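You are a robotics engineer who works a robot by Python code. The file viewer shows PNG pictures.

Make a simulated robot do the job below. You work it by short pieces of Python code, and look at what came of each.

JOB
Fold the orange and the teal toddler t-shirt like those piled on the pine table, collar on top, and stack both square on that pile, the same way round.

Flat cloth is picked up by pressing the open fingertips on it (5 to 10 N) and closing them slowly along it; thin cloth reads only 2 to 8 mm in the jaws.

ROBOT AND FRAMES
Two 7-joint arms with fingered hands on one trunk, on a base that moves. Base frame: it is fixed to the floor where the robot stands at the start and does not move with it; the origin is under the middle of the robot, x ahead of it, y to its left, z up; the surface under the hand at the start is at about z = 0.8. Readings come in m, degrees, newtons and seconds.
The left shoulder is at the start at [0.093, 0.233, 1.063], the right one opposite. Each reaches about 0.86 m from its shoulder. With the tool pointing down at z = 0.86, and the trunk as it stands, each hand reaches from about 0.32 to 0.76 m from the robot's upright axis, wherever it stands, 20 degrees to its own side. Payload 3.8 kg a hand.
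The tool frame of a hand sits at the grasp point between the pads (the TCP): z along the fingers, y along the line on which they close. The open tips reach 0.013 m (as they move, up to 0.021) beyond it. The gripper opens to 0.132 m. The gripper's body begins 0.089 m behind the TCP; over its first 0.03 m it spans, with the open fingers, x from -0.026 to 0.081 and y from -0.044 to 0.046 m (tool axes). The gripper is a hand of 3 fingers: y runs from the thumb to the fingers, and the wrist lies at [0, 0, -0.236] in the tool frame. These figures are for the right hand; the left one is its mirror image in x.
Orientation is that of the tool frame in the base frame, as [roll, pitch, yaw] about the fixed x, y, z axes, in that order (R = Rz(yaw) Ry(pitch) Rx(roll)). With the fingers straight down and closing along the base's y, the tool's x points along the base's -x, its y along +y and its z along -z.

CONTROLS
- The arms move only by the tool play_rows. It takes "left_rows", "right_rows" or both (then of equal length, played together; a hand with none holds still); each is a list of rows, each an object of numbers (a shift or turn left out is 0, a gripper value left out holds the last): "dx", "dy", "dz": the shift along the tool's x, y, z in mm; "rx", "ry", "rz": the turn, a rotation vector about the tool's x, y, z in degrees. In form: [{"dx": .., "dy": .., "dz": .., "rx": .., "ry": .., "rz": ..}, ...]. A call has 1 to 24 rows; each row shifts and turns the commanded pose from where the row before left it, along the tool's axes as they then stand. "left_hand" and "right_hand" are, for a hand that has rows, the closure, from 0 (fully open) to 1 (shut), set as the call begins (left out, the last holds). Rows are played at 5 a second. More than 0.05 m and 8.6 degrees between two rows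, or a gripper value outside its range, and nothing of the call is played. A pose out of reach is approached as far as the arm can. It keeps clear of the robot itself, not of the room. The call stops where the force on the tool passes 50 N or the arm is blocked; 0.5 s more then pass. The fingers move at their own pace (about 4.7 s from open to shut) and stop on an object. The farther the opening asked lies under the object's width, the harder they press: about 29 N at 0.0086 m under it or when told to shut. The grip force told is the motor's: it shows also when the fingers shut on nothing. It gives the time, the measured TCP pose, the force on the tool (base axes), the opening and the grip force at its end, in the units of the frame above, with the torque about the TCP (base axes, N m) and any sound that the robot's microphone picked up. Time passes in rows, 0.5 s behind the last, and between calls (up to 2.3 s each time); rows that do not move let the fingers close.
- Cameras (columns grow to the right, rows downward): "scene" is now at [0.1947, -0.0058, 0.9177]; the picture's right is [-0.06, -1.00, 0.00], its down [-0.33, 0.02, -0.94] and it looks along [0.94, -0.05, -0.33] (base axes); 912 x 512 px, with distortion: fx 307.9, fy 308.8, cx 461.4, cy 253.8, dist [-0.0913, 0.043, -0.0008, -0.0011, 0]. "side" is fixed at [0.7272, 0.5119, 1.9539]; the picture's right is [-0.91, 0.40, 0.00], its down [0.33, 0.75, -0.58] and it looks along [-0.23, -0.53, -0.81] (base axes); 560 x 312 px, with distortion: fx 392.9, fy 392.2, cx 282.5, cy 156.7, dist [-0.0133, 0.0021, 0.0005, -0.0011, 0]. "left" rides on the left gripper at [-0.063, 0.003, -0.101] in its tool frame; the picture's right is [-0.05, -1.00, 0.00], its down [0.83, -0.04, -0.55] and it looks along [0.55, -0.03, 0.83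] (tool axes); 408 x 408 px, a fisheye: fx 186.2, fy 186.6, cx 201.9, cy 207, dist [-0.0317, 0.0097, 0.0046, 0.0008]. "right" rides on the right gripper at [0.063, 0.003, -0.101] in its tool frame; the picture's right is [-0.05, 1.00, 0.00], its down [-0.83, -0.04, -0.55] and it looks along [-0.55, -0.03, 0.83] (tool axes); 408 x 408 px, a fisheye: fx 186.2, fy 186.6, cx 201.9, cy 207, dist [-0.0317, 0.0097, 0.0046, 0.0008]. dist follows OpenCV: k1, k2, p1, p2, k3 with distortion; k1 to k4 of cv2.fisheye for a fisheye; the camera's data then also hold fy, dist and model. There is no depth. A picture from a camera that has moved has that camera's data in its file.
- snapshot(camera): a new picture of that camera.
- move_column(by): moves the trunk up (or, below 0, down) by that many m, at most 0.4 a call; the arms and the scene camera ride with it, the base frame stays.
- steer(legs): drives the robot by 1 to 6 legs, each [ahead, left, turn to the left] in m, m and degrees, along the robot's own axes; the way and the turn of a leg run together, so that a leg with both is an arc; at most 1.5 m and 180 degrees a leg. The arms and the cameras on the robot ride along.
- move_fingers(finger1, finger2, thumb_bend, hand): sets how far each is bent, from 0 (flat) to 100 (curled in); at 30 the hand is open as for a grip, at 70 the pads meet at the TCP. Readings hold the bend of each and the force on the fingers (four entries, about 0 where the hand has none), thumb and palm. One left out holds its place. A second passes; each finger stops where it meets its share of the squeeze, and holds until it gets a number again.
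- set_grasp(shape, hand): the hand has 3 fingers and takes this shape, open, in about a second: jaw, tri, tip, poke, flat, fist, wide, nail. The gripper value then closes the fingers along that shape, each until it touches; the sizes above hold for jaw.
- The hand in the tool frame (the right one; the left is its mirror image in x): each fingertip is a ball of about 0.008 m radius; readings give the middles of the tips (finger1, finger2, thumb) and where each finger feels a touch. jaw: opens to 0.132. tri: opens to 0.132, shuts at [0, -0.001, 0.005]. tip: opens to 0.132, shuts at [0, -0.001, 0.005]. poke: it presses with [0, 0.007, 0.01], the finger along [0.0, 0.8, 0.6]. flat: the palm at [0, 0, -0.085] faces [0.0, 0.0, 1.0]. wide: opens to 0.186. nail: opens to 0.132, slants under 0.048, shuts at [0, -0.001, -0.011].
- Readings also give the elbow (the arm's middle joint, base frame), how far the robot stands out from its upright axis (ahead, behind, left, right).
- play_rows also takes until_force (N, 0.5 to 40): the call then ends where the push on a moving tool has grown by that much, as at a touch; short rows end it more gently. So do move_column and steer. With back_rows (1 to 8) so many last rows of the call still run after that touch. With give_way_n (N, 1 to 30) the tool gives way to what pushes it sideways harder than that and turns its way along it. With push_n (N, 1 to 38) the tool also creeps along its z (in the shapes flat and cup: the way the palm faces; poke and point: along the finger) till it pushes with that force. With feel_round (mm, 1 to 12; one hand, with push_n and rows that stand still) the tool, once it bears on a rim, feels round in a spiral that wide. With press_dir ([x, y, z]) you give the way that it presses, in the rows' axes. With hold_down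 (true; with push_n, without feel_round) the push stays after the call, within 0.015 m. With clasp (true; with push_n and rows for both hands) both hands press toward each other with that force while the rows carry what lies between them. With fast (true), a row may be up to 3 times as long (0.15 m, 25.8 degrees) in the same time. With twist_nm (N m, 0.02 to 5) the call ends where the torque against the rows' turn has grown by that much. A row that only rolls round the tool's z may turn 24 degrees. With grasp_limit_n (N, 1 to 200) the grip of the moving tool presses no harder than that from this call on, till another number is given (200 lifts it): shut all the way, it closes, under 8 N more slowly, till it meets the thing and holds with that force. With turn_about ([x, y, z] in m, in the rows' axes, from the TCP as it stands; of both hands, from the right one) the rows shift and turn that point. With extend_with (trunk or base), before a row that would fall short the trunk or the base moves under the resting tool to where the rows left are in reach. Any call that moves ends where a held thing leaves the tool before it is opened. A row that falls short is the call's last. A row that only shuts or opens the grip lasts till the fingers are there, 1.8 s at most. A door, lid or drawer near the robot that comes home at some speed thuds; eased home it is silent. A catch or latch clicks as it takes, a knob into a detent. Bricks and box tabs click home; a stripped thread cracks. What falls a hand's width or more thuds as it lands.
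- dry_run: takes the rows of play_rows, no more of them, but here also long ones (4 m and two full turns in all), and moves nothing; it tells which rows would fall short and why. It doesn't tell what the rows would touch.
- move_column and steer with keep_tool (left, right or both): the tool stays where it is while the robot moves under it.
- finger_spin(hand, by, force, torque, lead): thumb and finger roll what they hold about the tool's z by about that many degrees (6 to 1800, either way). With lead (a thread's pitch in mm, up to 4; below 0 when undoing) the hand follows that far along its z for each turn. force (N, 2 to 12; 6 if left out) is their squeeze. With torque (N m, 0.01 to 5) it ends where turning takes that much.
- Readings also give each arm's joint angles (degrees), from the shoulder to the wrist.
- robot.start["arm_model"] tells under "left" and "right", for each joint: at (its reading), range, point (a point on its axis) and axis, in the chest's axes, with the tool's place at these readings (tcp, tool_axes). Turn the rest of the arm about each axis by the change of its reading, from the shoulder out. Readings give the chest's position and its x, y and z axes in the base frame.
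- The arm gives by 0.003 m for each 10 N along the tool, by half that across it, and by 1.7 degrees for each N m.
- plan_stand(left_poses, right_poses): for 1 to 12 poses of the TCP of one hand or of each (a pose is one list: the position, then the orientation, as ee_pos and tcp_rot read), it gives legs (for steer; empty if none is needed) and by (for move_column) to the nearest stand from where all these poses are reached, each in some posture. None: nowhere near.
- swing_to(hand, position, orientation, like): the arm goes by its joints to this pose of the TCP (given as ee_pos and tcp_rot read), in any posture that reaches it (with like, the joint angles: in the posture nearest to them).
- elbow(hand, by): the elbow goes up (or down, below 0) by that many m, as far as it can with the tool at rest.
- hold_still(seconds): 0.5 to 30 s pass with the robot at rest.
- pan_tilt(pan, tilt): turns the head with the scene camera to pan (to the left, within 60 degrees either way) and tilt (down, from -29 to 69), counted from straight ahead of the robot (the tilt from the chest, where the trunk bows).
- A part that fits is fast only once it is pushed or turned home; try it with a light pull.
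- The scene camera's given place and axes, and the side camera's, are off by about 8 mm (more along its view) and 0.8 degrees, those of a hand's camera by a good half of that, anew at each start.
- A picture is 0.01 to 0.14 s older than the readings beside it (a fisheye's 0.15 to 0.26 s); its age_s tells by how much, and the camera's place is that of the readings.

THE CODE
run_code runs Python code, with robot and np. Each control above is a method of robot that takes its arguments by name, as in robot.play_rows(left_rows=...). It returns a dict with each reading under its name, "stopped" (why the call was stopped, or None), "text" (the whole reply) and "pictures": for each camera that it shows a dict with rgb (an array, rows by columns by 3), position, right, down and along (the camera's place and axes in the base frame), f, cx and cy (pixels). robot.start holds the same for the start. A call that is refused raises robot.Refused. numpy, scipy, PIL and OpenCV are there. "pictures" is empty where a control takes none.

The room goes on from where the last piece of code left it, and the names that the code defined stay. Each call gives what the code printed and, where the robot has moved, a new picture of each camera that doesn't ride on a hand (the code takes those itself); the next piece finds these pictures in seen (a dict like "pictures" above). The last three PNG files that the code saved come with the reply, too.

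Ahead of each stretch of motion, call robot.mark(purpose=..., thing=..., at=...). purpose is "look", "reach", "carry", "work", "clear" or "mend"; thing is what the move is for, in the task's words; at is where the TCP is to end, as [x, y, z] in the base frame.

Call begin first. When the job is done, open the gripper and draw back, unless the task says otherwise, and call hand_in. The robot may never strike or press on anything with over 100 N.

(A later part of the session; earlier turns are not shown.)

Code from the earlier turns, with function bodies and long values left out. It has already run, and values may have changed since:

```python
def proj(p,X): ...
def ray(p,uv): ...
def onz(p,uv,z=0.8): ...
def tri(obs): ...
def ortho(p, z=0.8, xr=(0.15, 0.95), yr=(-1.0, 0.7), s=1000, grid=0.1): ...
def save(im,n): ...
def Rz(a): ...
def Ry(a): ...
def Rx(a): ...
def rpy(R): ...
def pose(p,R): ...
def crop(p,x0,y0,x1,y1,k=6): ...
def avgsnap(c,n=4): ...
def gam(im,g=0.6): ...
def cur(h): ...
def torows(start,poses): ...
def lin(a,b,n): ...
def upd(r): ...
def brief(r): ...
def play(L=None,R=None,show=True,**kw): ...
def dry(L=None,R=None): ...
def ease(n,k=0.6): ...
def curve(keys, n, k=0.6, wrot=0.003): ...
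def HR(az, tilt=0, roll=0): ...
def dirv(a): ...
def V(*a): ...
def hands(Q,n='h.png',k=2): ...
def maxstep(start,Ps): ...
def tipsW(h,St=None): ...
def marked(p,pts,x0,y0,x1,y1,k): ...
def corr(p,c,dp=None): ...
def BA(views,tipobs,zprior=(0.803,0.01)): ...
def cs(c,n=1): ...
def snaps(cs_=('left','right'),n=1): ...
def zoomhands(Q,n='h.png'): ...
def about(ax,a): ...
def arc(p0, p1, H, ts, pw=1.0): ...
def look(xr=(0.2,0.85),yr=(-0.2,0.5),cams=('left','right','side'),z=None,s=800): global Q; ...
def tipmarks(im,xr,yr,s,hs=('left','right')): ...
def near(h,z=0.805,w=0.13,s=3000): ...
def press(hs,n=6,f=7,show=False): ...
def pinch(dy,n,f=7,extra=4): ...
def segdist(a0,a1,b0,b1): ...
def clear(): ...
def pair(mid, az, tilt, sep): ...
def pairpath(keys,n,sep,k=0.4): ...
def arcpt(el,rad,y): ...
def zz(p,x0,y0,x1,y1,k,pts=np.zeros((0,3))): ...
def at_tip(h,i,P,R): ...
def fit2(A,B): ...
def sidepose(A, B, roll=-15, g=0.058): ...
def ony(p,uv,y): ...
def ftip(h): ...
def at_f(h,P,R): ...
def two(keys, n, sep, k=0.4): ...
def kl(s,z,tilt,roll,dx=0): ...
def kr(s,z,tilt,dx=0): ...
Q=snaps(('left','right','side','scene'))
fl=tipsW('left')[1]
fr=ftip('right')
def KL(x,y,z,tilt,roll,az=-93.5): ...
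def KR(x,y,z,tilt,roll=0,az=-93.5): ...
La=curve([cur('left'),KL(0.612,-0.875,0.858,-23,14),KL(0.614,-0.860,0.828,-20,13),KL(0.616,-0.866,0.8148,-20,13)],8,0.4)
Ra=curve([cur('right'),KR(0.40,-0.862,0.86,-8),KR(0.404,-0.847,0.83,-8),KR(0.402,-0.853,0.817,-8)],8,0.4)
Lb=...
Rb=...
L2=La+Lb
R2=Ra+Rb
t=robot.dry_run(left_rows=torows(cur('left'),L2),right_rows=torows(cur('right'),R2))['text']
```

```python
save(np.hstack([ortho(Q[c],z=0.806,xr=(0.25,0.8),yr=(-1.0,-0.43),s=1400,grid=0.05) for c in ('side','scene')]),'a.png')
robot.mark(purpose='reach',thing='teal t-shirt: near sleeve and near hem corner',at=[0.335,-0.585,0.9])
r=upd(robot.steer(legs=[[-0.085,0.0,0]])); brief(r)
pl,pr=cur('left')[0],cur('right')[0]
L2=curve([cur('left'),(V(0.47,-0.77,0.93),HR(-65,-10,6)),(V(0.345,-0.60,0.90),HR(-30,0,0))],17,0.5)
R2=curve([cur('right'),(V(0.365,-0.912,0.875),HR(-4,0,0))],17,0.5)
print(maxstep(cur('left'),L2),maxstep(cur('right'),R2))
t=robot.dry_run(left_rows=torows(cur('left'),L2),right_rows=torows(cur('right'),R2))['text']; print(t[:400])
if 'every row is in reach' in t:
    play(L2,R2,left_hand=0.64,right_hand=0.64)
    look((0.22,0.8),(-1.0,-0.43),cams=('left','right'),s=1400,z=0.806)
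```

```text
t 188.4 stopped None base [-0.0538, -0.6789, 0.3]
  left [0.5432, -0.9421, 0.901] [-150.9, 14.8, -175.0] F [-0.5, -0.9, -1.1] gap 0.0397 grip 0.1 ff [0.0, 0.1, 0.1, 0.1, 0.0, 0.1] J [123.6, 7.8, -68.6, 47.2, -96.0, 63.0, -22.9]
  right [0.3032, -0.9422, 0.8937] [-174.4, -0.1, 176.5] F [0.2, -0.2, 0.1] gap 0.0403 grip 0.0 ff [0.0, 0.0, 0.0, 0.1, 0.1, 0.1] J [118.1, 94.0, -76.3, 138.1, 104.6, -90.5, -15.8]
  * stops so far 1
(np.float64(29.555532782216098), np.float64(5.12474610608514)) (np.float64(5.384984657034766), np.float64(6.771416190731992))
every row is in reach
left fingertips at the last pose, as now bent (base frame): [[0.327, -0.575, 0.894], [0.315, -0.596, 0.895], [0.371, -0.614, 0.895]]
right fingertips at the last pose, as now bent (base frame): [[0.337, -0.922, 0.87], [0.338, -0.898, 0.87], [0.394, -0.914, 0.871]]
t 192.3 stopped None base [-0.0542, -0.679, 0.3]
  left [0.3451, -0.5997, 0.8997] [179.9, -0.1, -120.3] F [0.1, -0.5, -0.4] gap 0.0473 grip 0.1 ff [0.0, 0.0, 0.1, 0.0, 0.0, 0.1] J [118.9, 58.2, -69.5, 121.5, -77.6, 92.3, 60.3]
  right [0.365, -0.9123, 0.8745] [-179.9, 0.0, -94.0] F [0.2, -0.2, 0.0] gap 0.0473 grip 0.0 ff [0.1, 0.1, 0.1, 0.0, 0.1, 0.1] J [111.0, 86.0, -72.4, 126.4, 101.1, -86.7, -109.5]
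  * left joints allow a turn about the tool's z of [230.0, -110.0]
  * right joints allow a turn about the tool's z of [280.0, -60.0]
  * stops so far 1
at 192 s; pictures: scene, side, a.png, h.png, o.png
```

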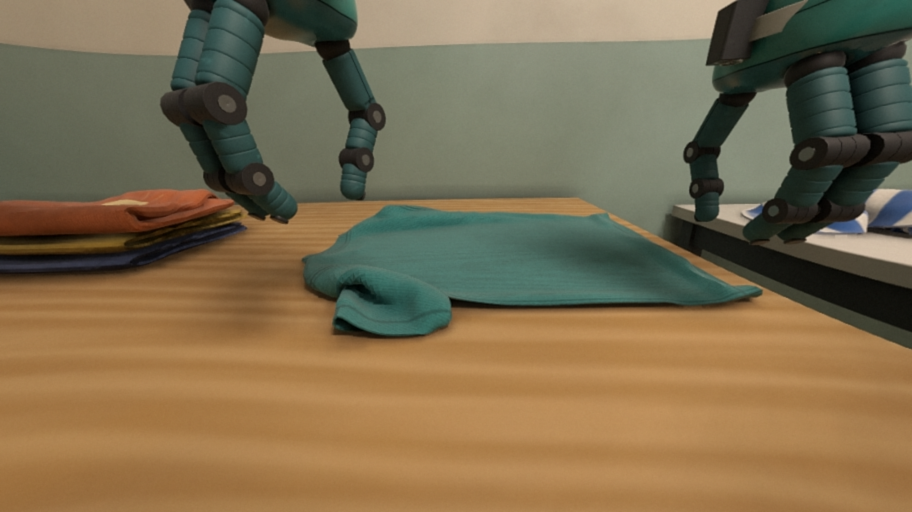

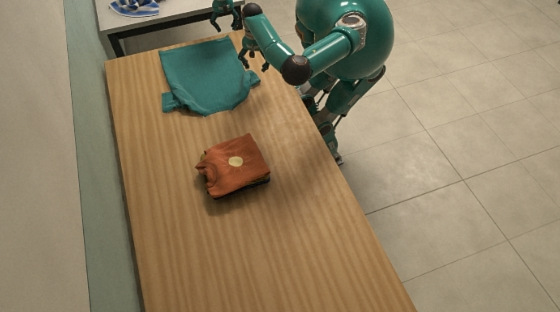

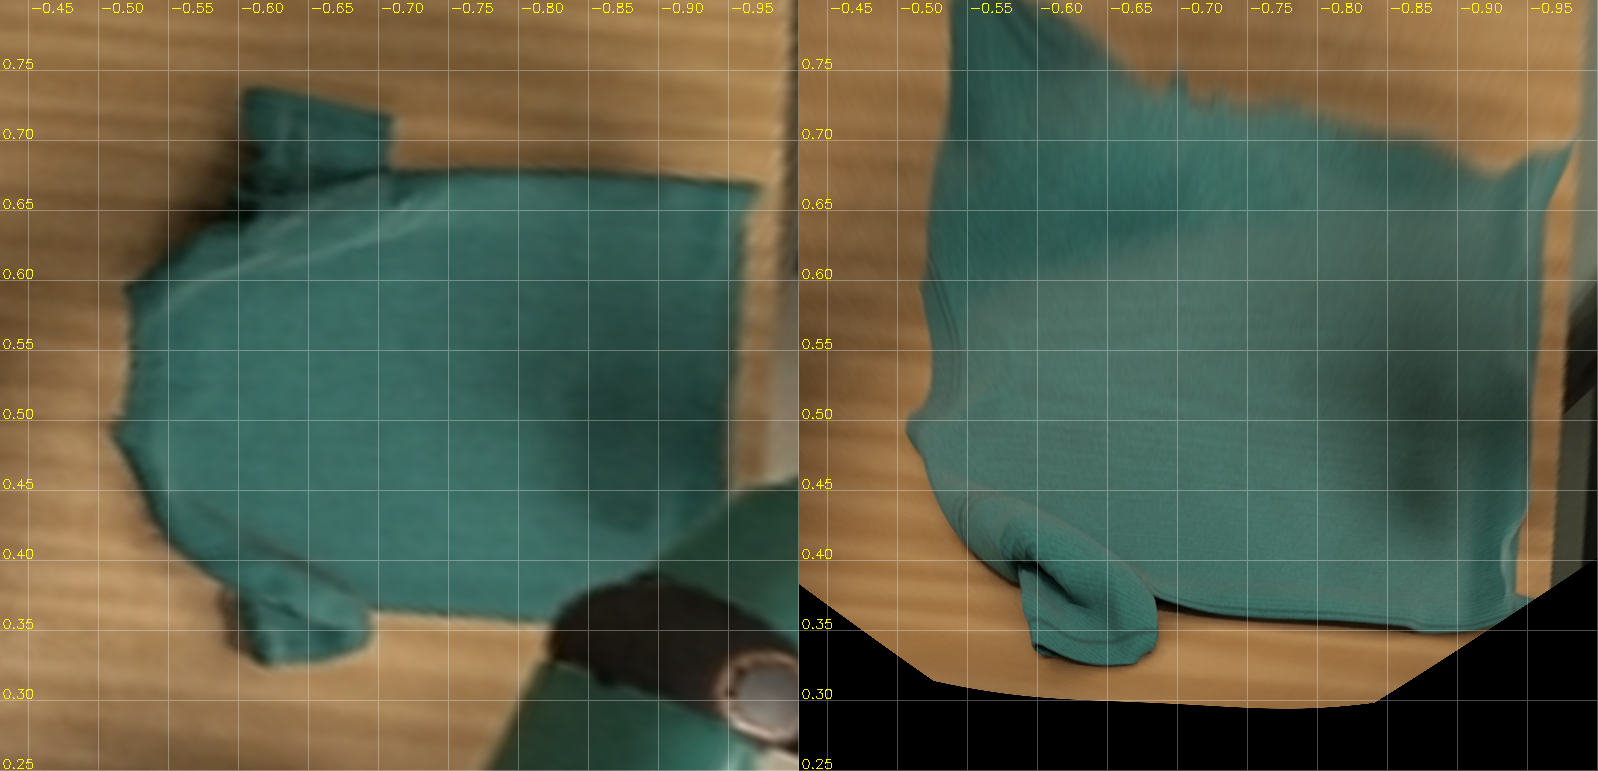

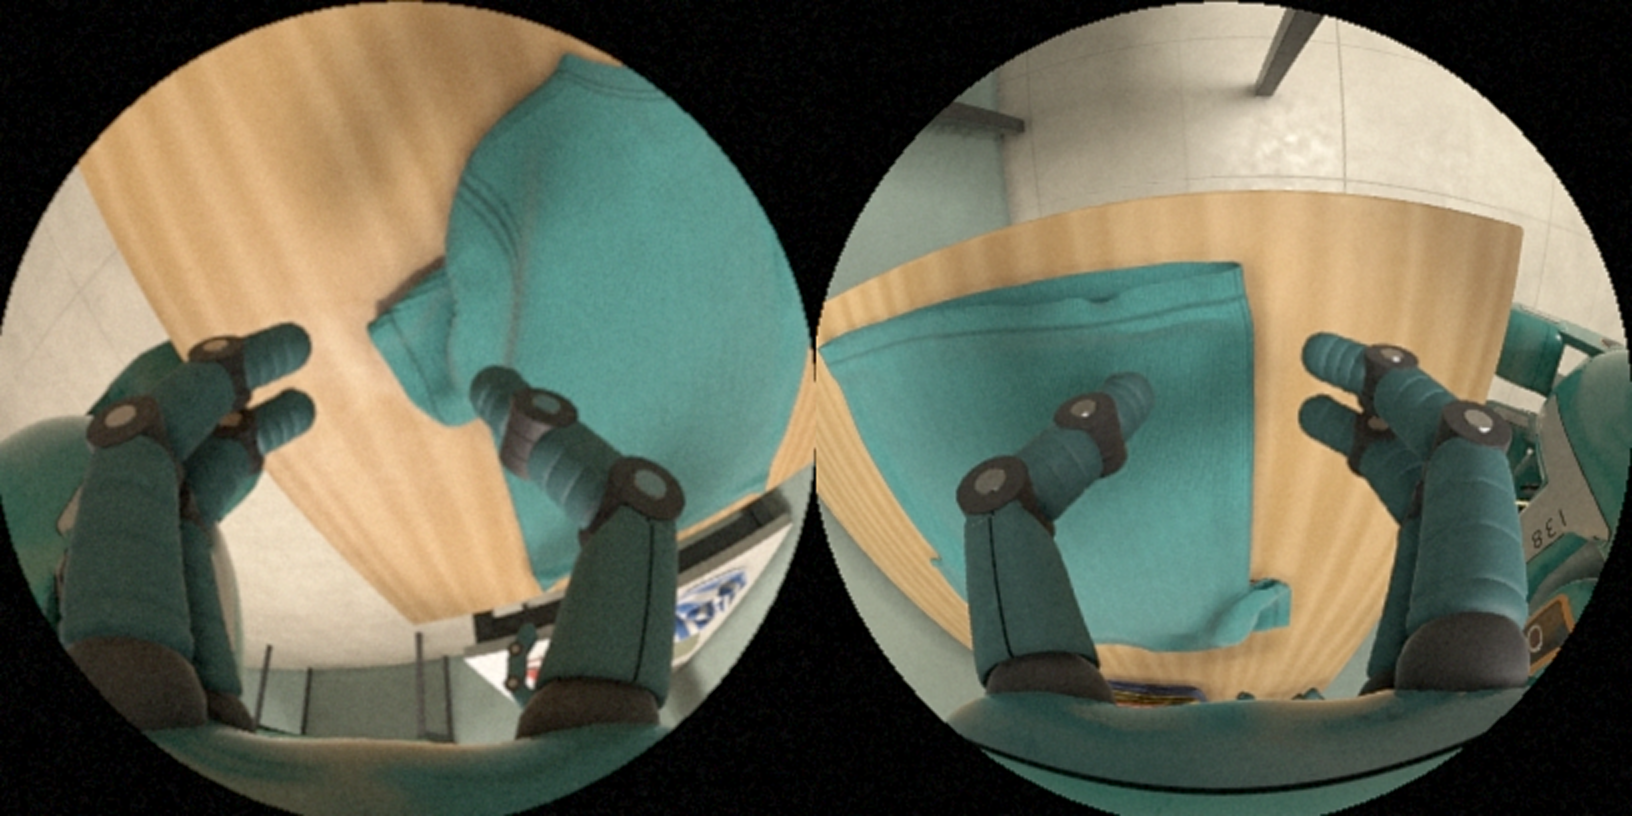

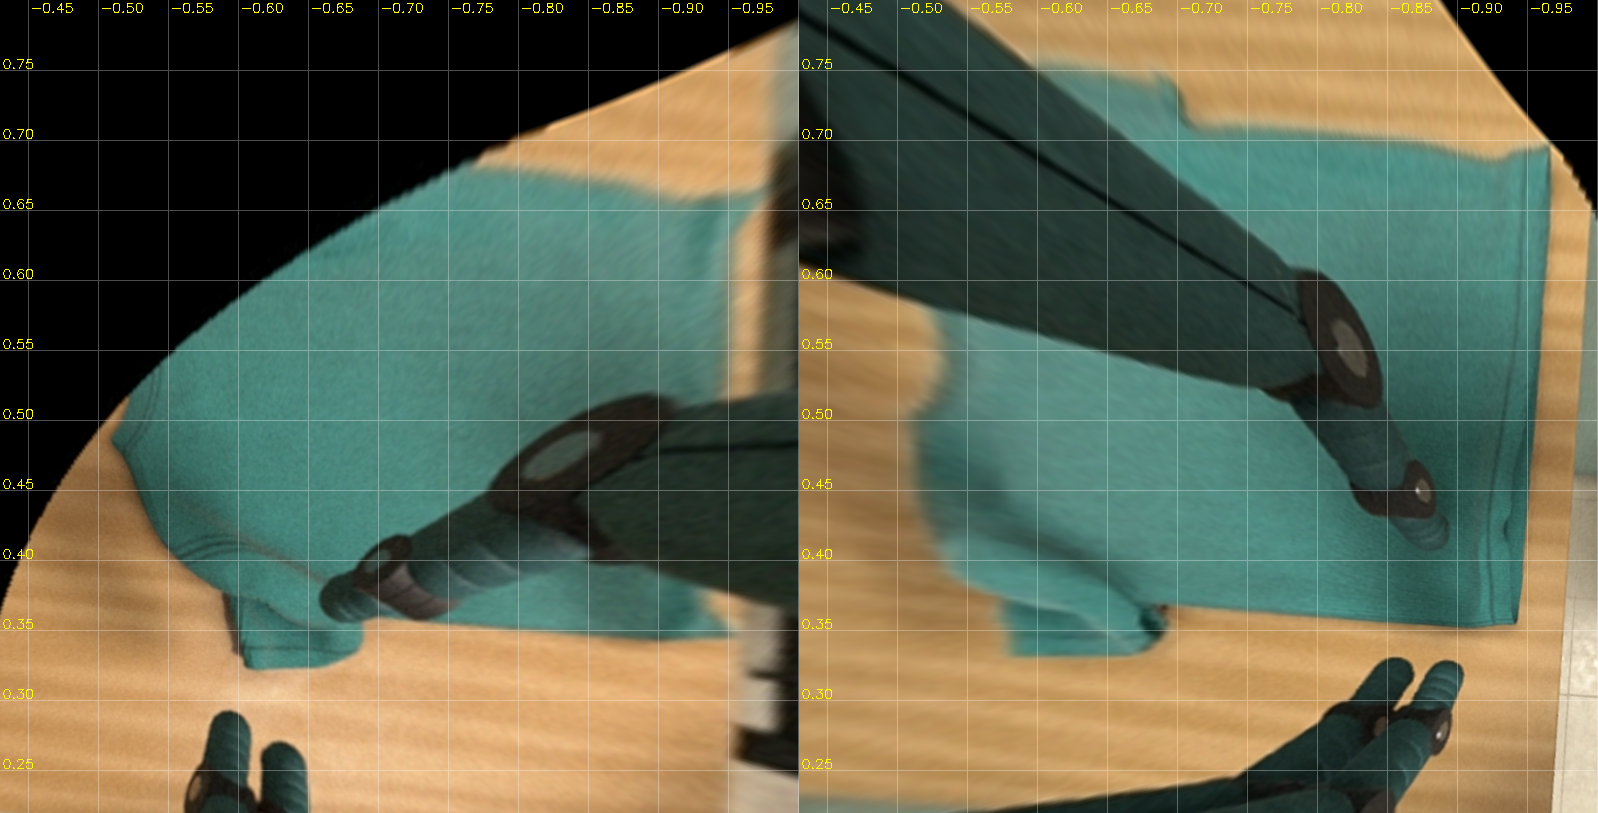

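```python
Rl=HR(-22,8,0)
L2=curve([cur('left'),at_tip('left',2,V(0.336,-0.621,0.85),Rl),at_tip('left',2,V(0.338,-0.622,0.8165),Rl)],7,0.6)
R2=curve([cur('right'),(V(0.3675,-0.912,0.828),HR(-4.4))],7,0.6)
robot.mark(purpose='reach',thing='teal t-shirt: cuff of the near sleeve',at=[float(v) for v in L2[-1][0]])
play(L2,R2,show=False)
press(('left',),3,3,True); print(tipsW('left'))
p,R=cur('left'); d=V(-0.97,0.22,0)*0.042
robot.mark(purpose='work',thing='teal t-shirt: draw the near sleeve out flat',at=[float(v) for v in p+d])
play([(p+d*t,R) for t in ease(6,0.4)],None,push_n=3)
look((0.22,0.8),(-1.0,-0.43),cams=('left','right'),s=1400,z=0.806)
```

```text
t 195.1 stopped None base [-0.0542, -0.6789, 0.3]
  left [0.3094, -0.6106, 0.8204] [172.1, 0.1, -111.6] F [0.4, -0.3, -0.3] gap 0.0473 grip 0.0 ff [0.1, 0.1, 0.0, 0.1, 0.1, 0.1] J [112.2, 51.8, -75.9, 121.9, -81.7, 89.0, 72.8]
  right [0.3674, -0.9121, 0.8284] [179.8, -0.1, -94.3] F [0.0, -0.1, 0.1] gap 0.0473 grip 0.1 ff [0.1, 0.1, 0.0, 0.0, 0.0, 0.1] J [107.6, 84.4, -77.1, 126.5, 95.2, -81.4, -108.7]
  * left_mean force [0.24, -0.24, -0.34]
  * right_mean force [0.09, -0.02, 0.07]
  * left joints allow a turn about the tool's z of [240.0, -100.0]
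  * stops so far 1
[[ 0.28362768 -0.58738077  0.81968244]
 [ 0.27465107 -0.60974669  0.81955507]
 [ 0.33792249 -0.62155466  0.81212274]]
t 196.8 stopped None base [-0.0542, -0.6789, 0.3]
  left [0.268, -0.6016, 0.8188] [172.3, 0.1, -111.7] F [1.3, -0.3, 2.6] gap 0.047 grip 0.1 ff [0.0, 0.0, 0.0, 0.0, 0.1, 0.0] J [111.4, 53.1, -75.6, 130.8, -82.4, 87.9, 80.3]
  right [0.3674, -0.9121, 0.8284] [179.8, -0.1, -94.3] F [0.1, -0.2, 0.1] gap 0.0473 grip 0.1 ff [0.0, 0.1, 0.1, 0.1, 0.0, 0.0] J [107.6, 84.4, -77.1, 126.5, 95.2, -81.4, -108.7]
  * left joints allow a turn about the tool's z of [250.0, -90.0]
  * stops so far 1
at 197 s; pictures: scene, side, h.png, o.png
```

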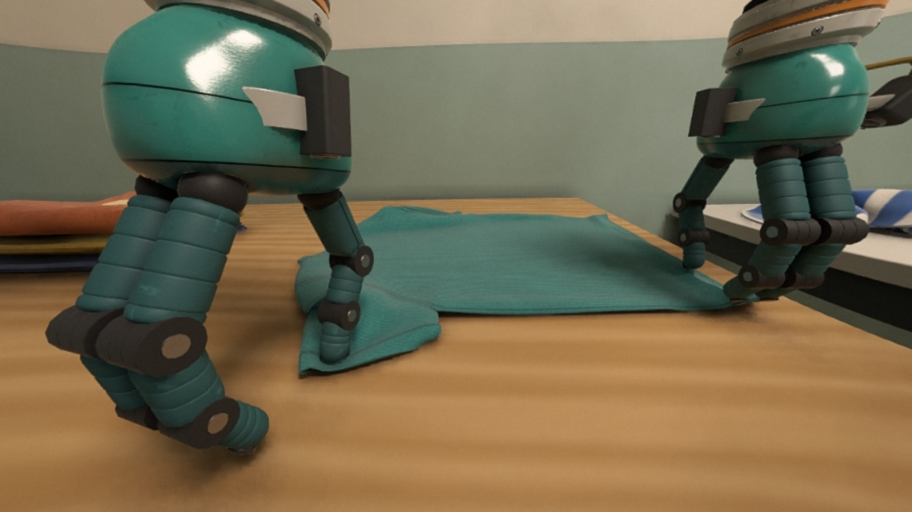

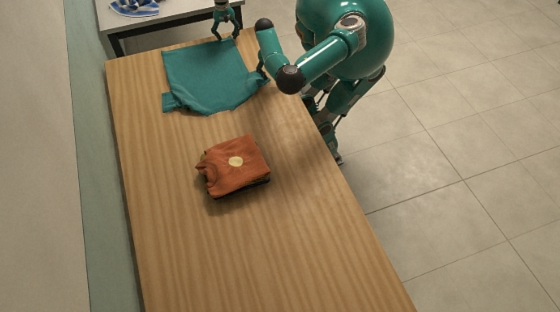

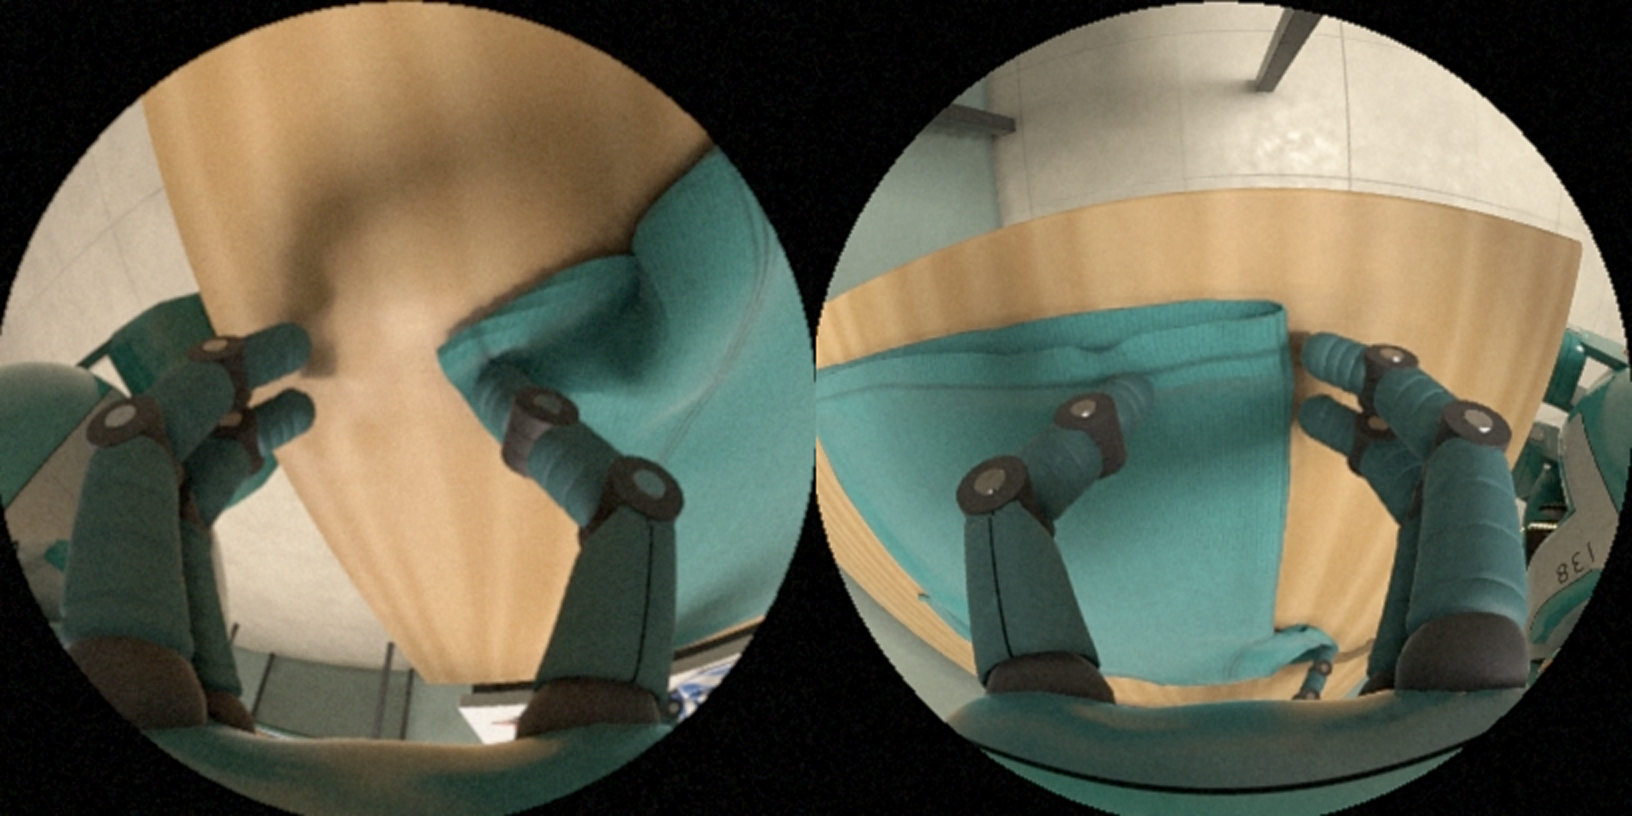

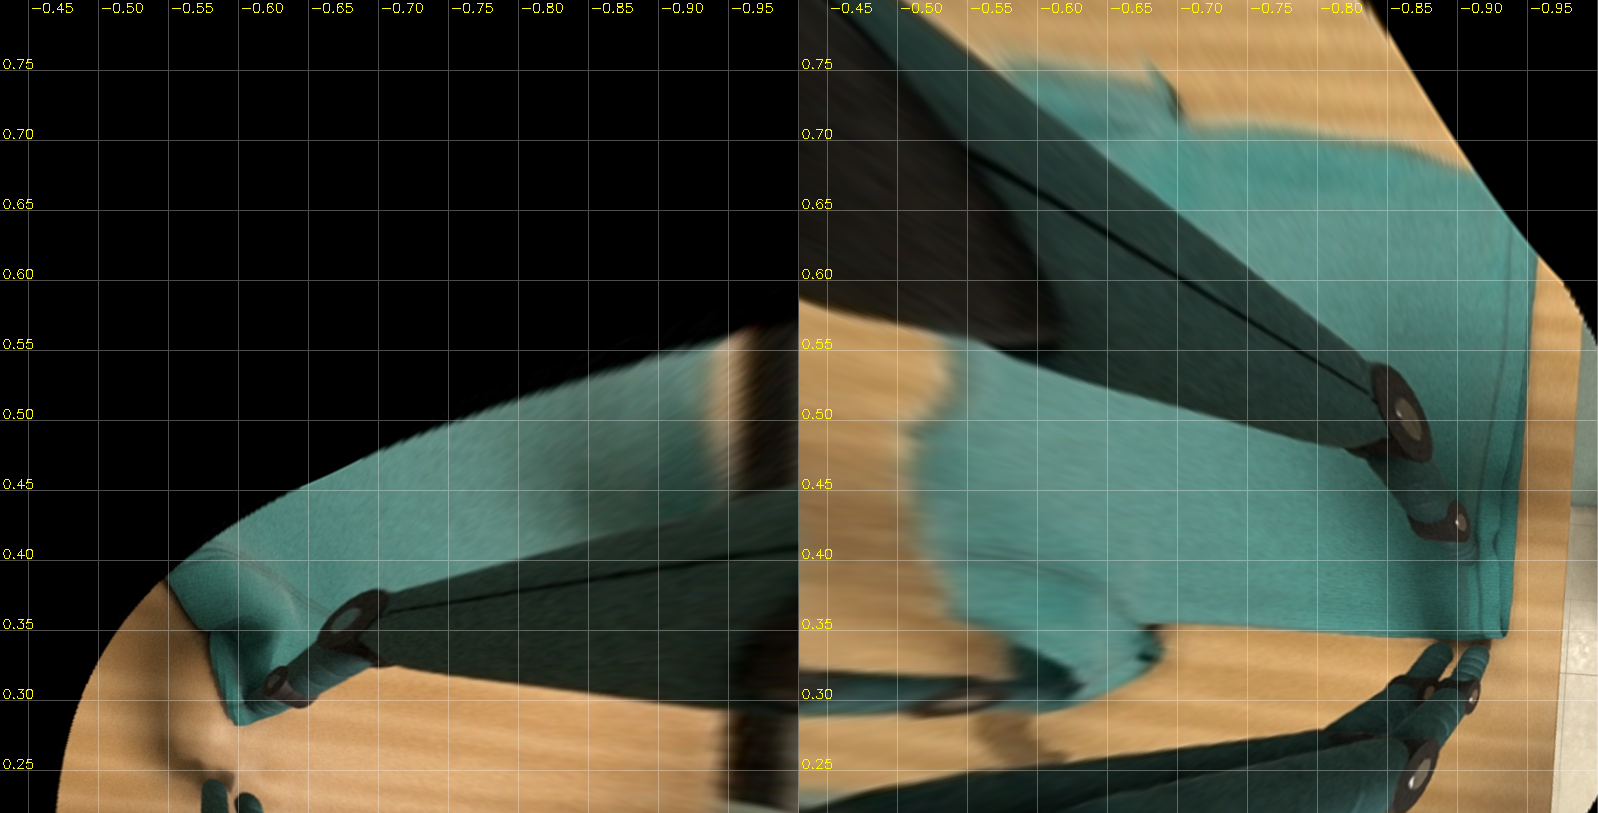

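```python
p,R=cur('left')
L2=curve([cur('left'),(p+V(0.004,-0.003,0.016),HR(-23,6)),(V(0.303,-0.631,0.838),HR(-26.5,1)),(V(0.308,-0.6345,0.821),HR(-26.5,0))],7,0.4)
R2=curve([cur('right'),(V(0.359,-0.903,0.828),HR(-4.0)),(V(0.358,-0.902,0.822),HR(-4.0))],7,0.4)
robot.mark(purpose='reach',thing='teal t-shirt: near sleeve and near hem corner',at=[float(v) for v in L2[-1][0]])
play(L2,R2)
Q=snaps(('left','right','side','scene')); zoomhands(Q)
save(np.hstack([near('left',z=0.807),near('right',z=0.807)]),'o.png')
```

```text
t 198.7 stopped None base [-0.0541, -0.6789, 0.3]
  left [0.3078, -0.6346, 0.8197] [179.8, -0.1, -116.7] F [0.2, -0.4, -0.5] gap 0.0476 grip 0.1 ff [0.0, 0.1, 0.0, 0.0, 0.1, 0.0] J [112.4, 49.3, -75.3, 126.2, -89.3, 87.3, 74.9]
  right [0.3581, -0.902, 0.8213] [179.8, -0.1, -94.3] F [0.0, -0.2, 0.0] gap 0.0473 grip 0.2 ff [0.1, 0.0, 0.0, 0.1, 0.1, 0.0] J [107.0, 83.1, -77.2, 128.5, 93.9, -80.9, -105.5]
  * left joints allow a turn about the tool's z of [240.0, -90.0]
  * right joints allow a turn about the tool's z of [270.0, -60.0]
  * stops so far 1
at 199 s; pictures: scene, side, h.png, o.png
```

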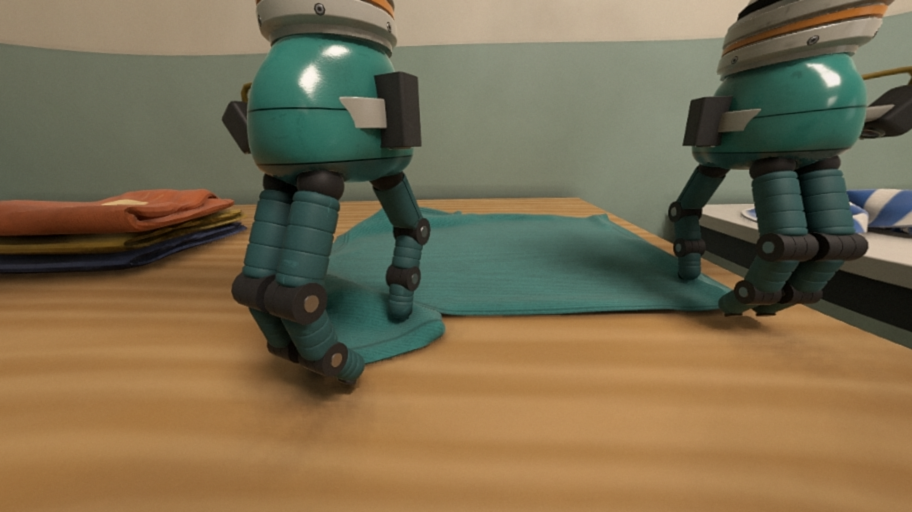

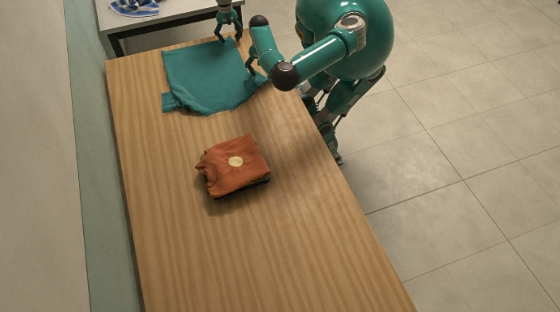

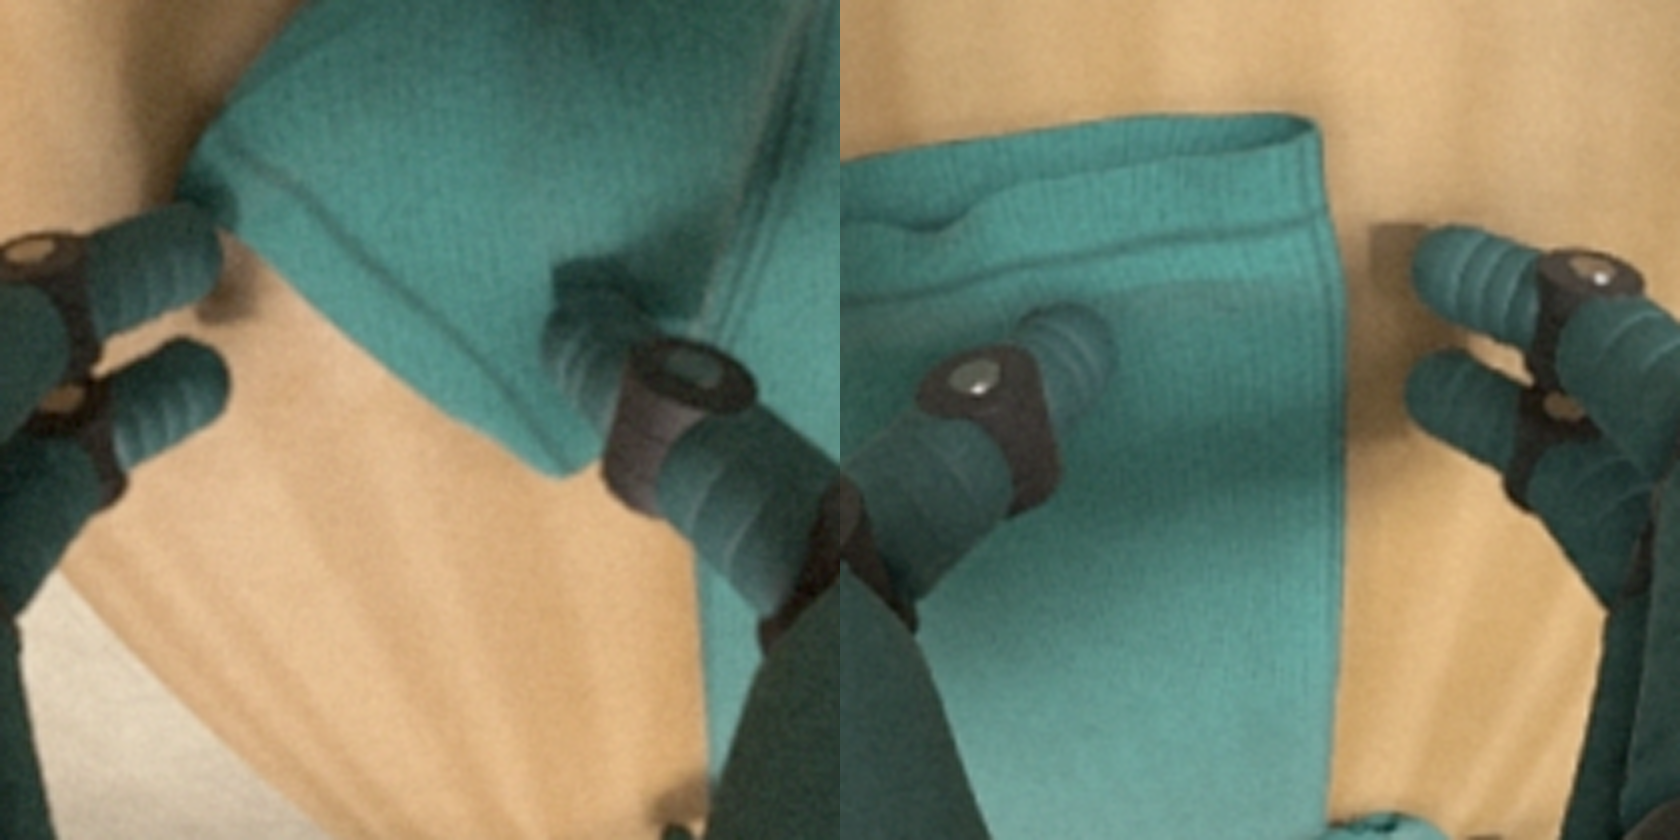

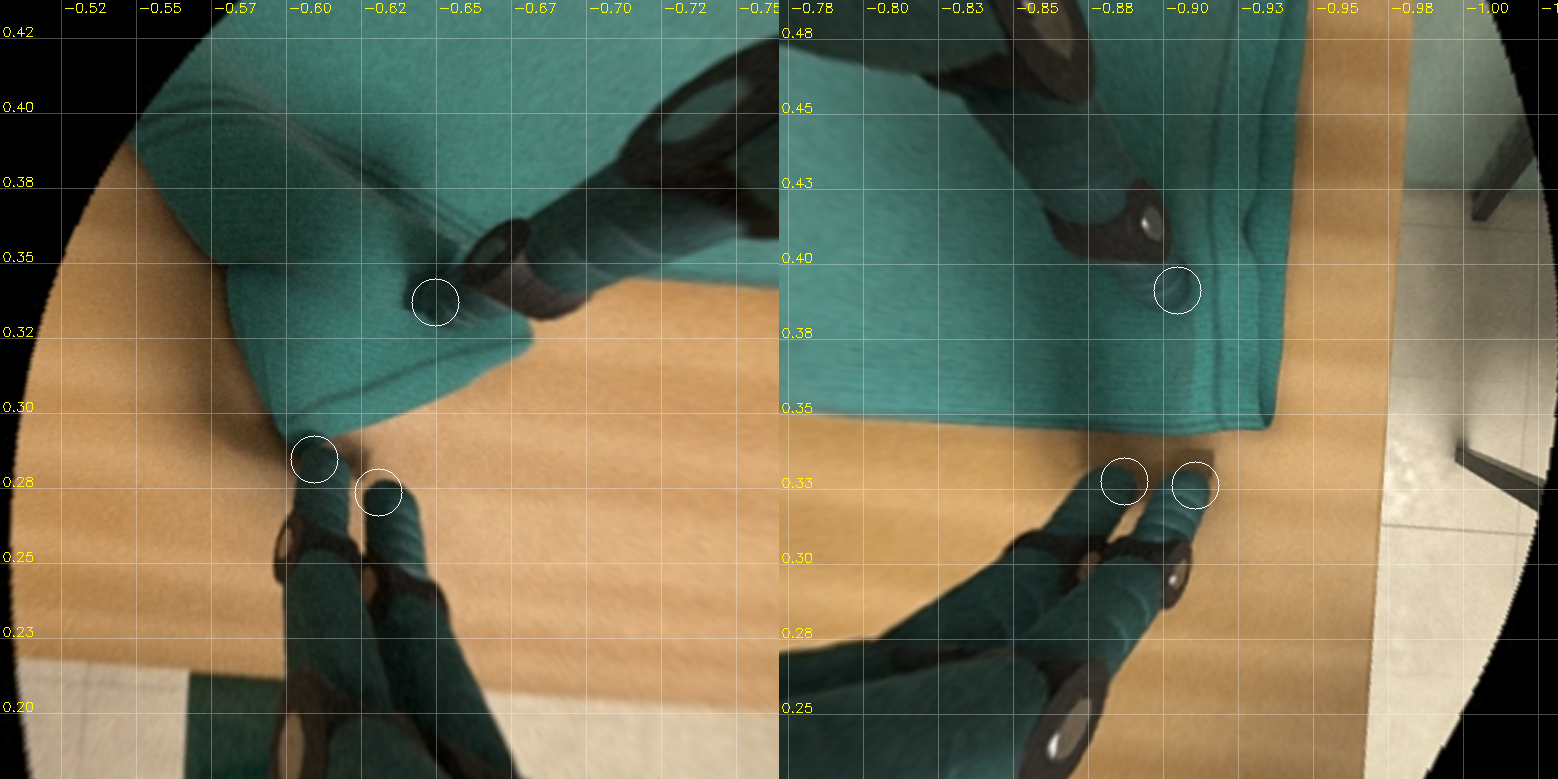

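```python
p,R=cur('left')
L2=curve([cur('left'),(V(0.308,-0.633,0.834),HR(-15)),(V(0.311,-0.63,0.836),HR(10)),(V(0.3135,-0.6275,0.821),HR(22))],10,0.3)
print(maxstep(cur('left'),L2))
robot.mark(purpose='reach',thing='teal t-shirt: near sleeve and near hem corner',at=[float(v) for v in L2[-1][0]])
play(L2,None)
Q=snaps(('left','right','side','scene')); zoomhands(Q)
save(np.hstack([near('left',z=0.807),near('right',z=0.807)]),'o.png')
```

```text
(np.float64(6.376540137334735), np.float64(5.8933508803500265))
t 201.0 stopped None base [-0.0542, -0.6789, 0.3]
  left [0.3137, -0.6263, 0.8213] [179.8, 0.2, -68.1] F [0.3, -0.1, -0.5] gap 0.0476 grip 0.0 ff [0.0, 0.0, 0.1, 0.0, 0.1, 0.0] J [112.6, 51.0, -76.0, 126.1, -88.9, 86.6, 121.7]
  right [0.3582, -0.902, 0.8215] [179.8, -0.1, -94.3] F [0.2, 0.1, 0.1] gap 0.0473 grip 0.0 ff [0.1, 0.0, 0.1, 0.0, 0.0, 0.0] J [106.7, 83.0, -77.4, 128.4, 93.7, -80.8, -105.6]
  * left joints allow a turn about the tool's z of [290.0, -50.0]
  * stops so far 1
at 201 s; pictures: scene, side, h.png, o.png
```

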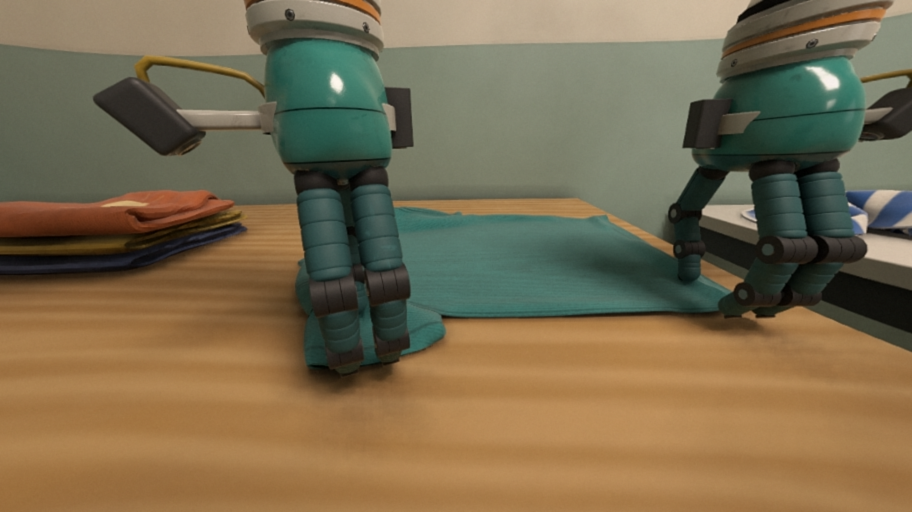

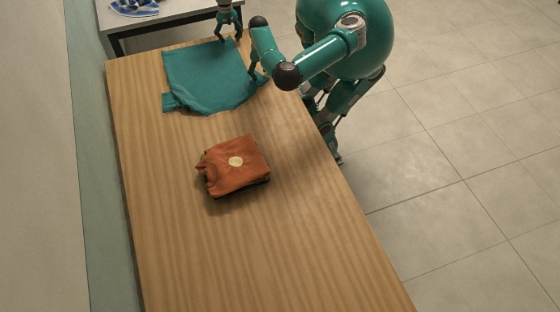

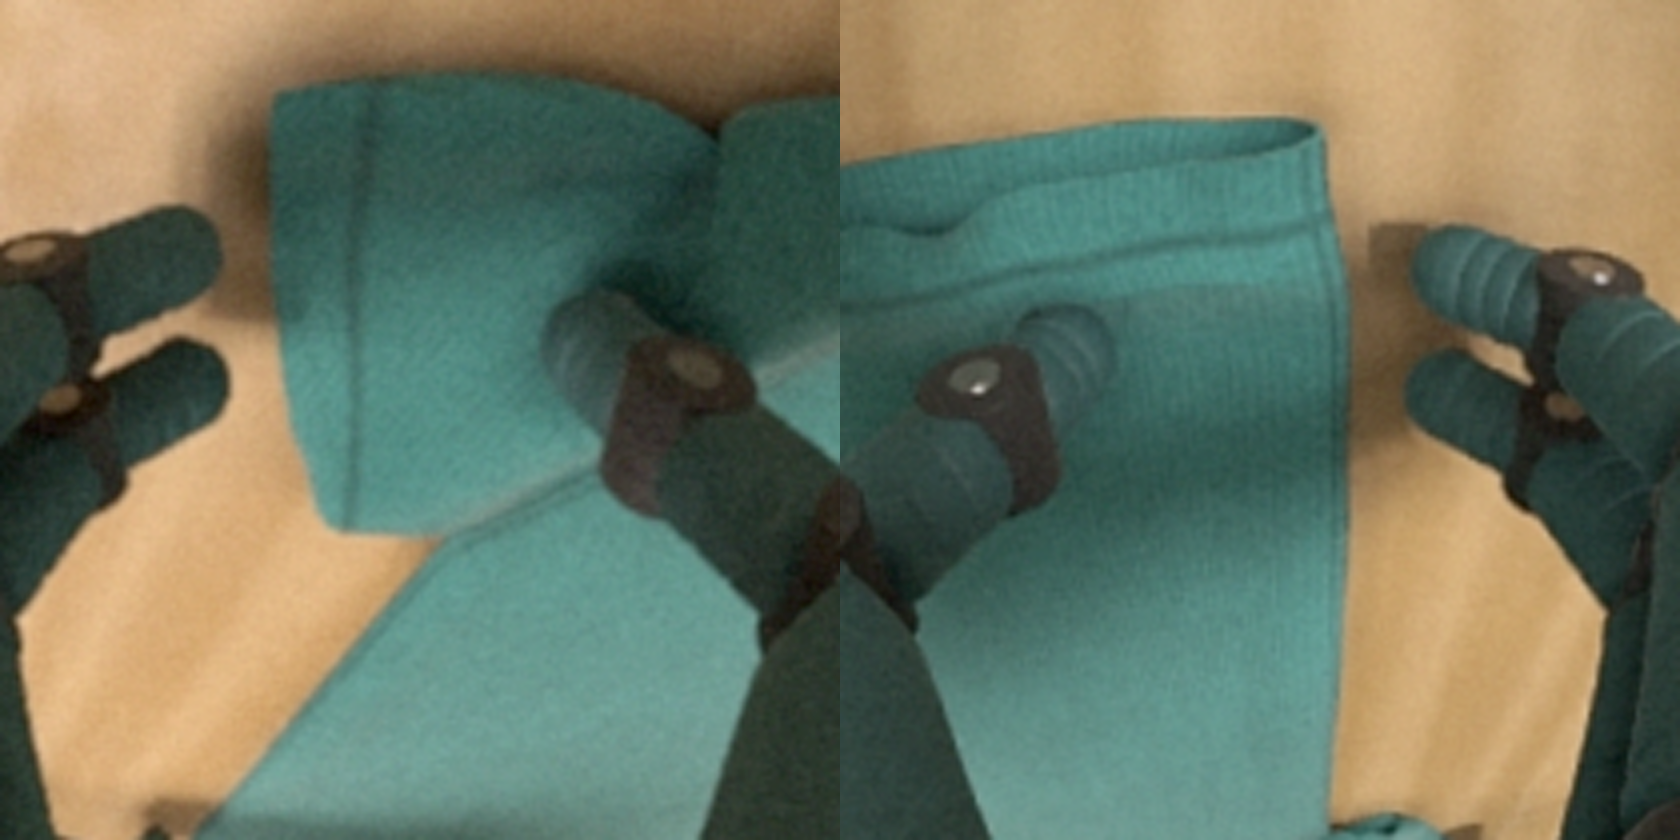

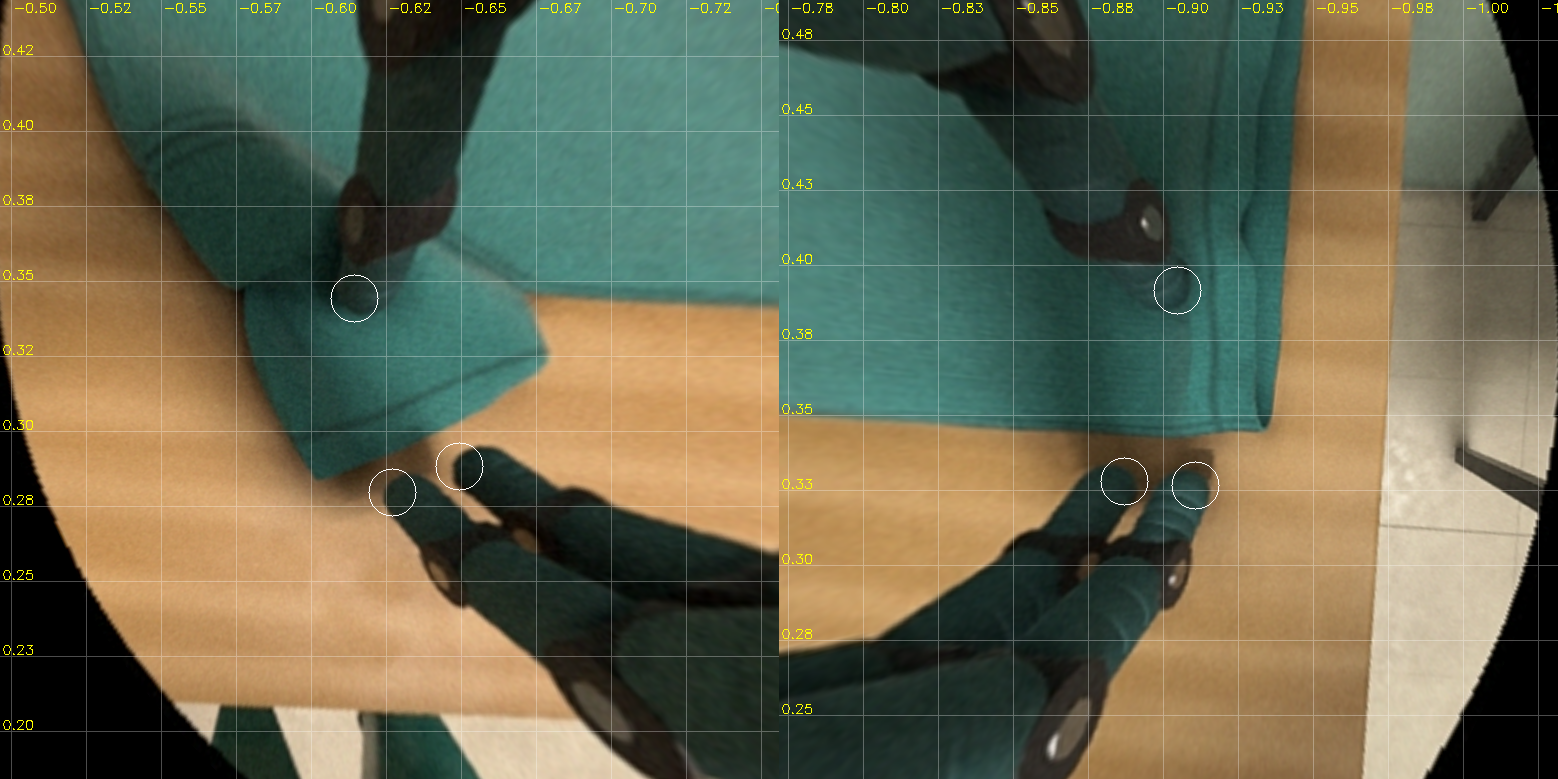

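```python
robot.mark(purpose='reach',thing='teal t-shirt: pinch near sleeve and near hem corner',at=[0.332,-0.619,0.813])
press(('left','right'),5)
thL,thR=tipsW('left')[2],tipsW('right')[2]
pinch({'left':-20,'right':-20},8)
Q=snaps(('left','right','side','scene')); zoomhands(Q)
save(np.hstack([near('left',z=0.807),near('right',z=0.807)]),'o.png')
print(thL,thR)
```

```text
t 205.1 stopped None base [-0.0541, -0.6789, 0.3]
  left [0.3329, -0.6198, 0.8123] [-179.9, 0.0, -67.6] F [1.2, 0.1, 4.5] gap 0.0 grip 28.8 ff [0.1, 0.1, 0.0, 0.1, 0.0, 0.0] J [111.2, 52.1, -76.4, 123.4, -90.4, 86.1, 118.2]
  right [0.3791, -0.9024, 0.8158] [-179.8, 0.0, -93.9] F [0.9, 0.3, 5.6] gap 0.0 grip 28.9 ff [0.1, 0.0, 0.0, 0.1, 0.0, 0.0] J [105.9, 81.2, -77.3, 124.2, 92.8, -80.6, -108.5]
  * left_mean force [0.76, 0.34, 6.94]
  * right_mean force [0.94, -0.24, 6.88]
  * left joints allow a turn about the tool's z of [290.0, -50.0]
  * right joints allow a turn about the tool's z of [280.0, -60.0]
  * stops so far 1
[ 0.34399614 -0.61491779  0.80859931] [ 0.39139261 -0.90506244  0.81177512]
at 205 s; pictures: scene, side, h.png, o.png
```

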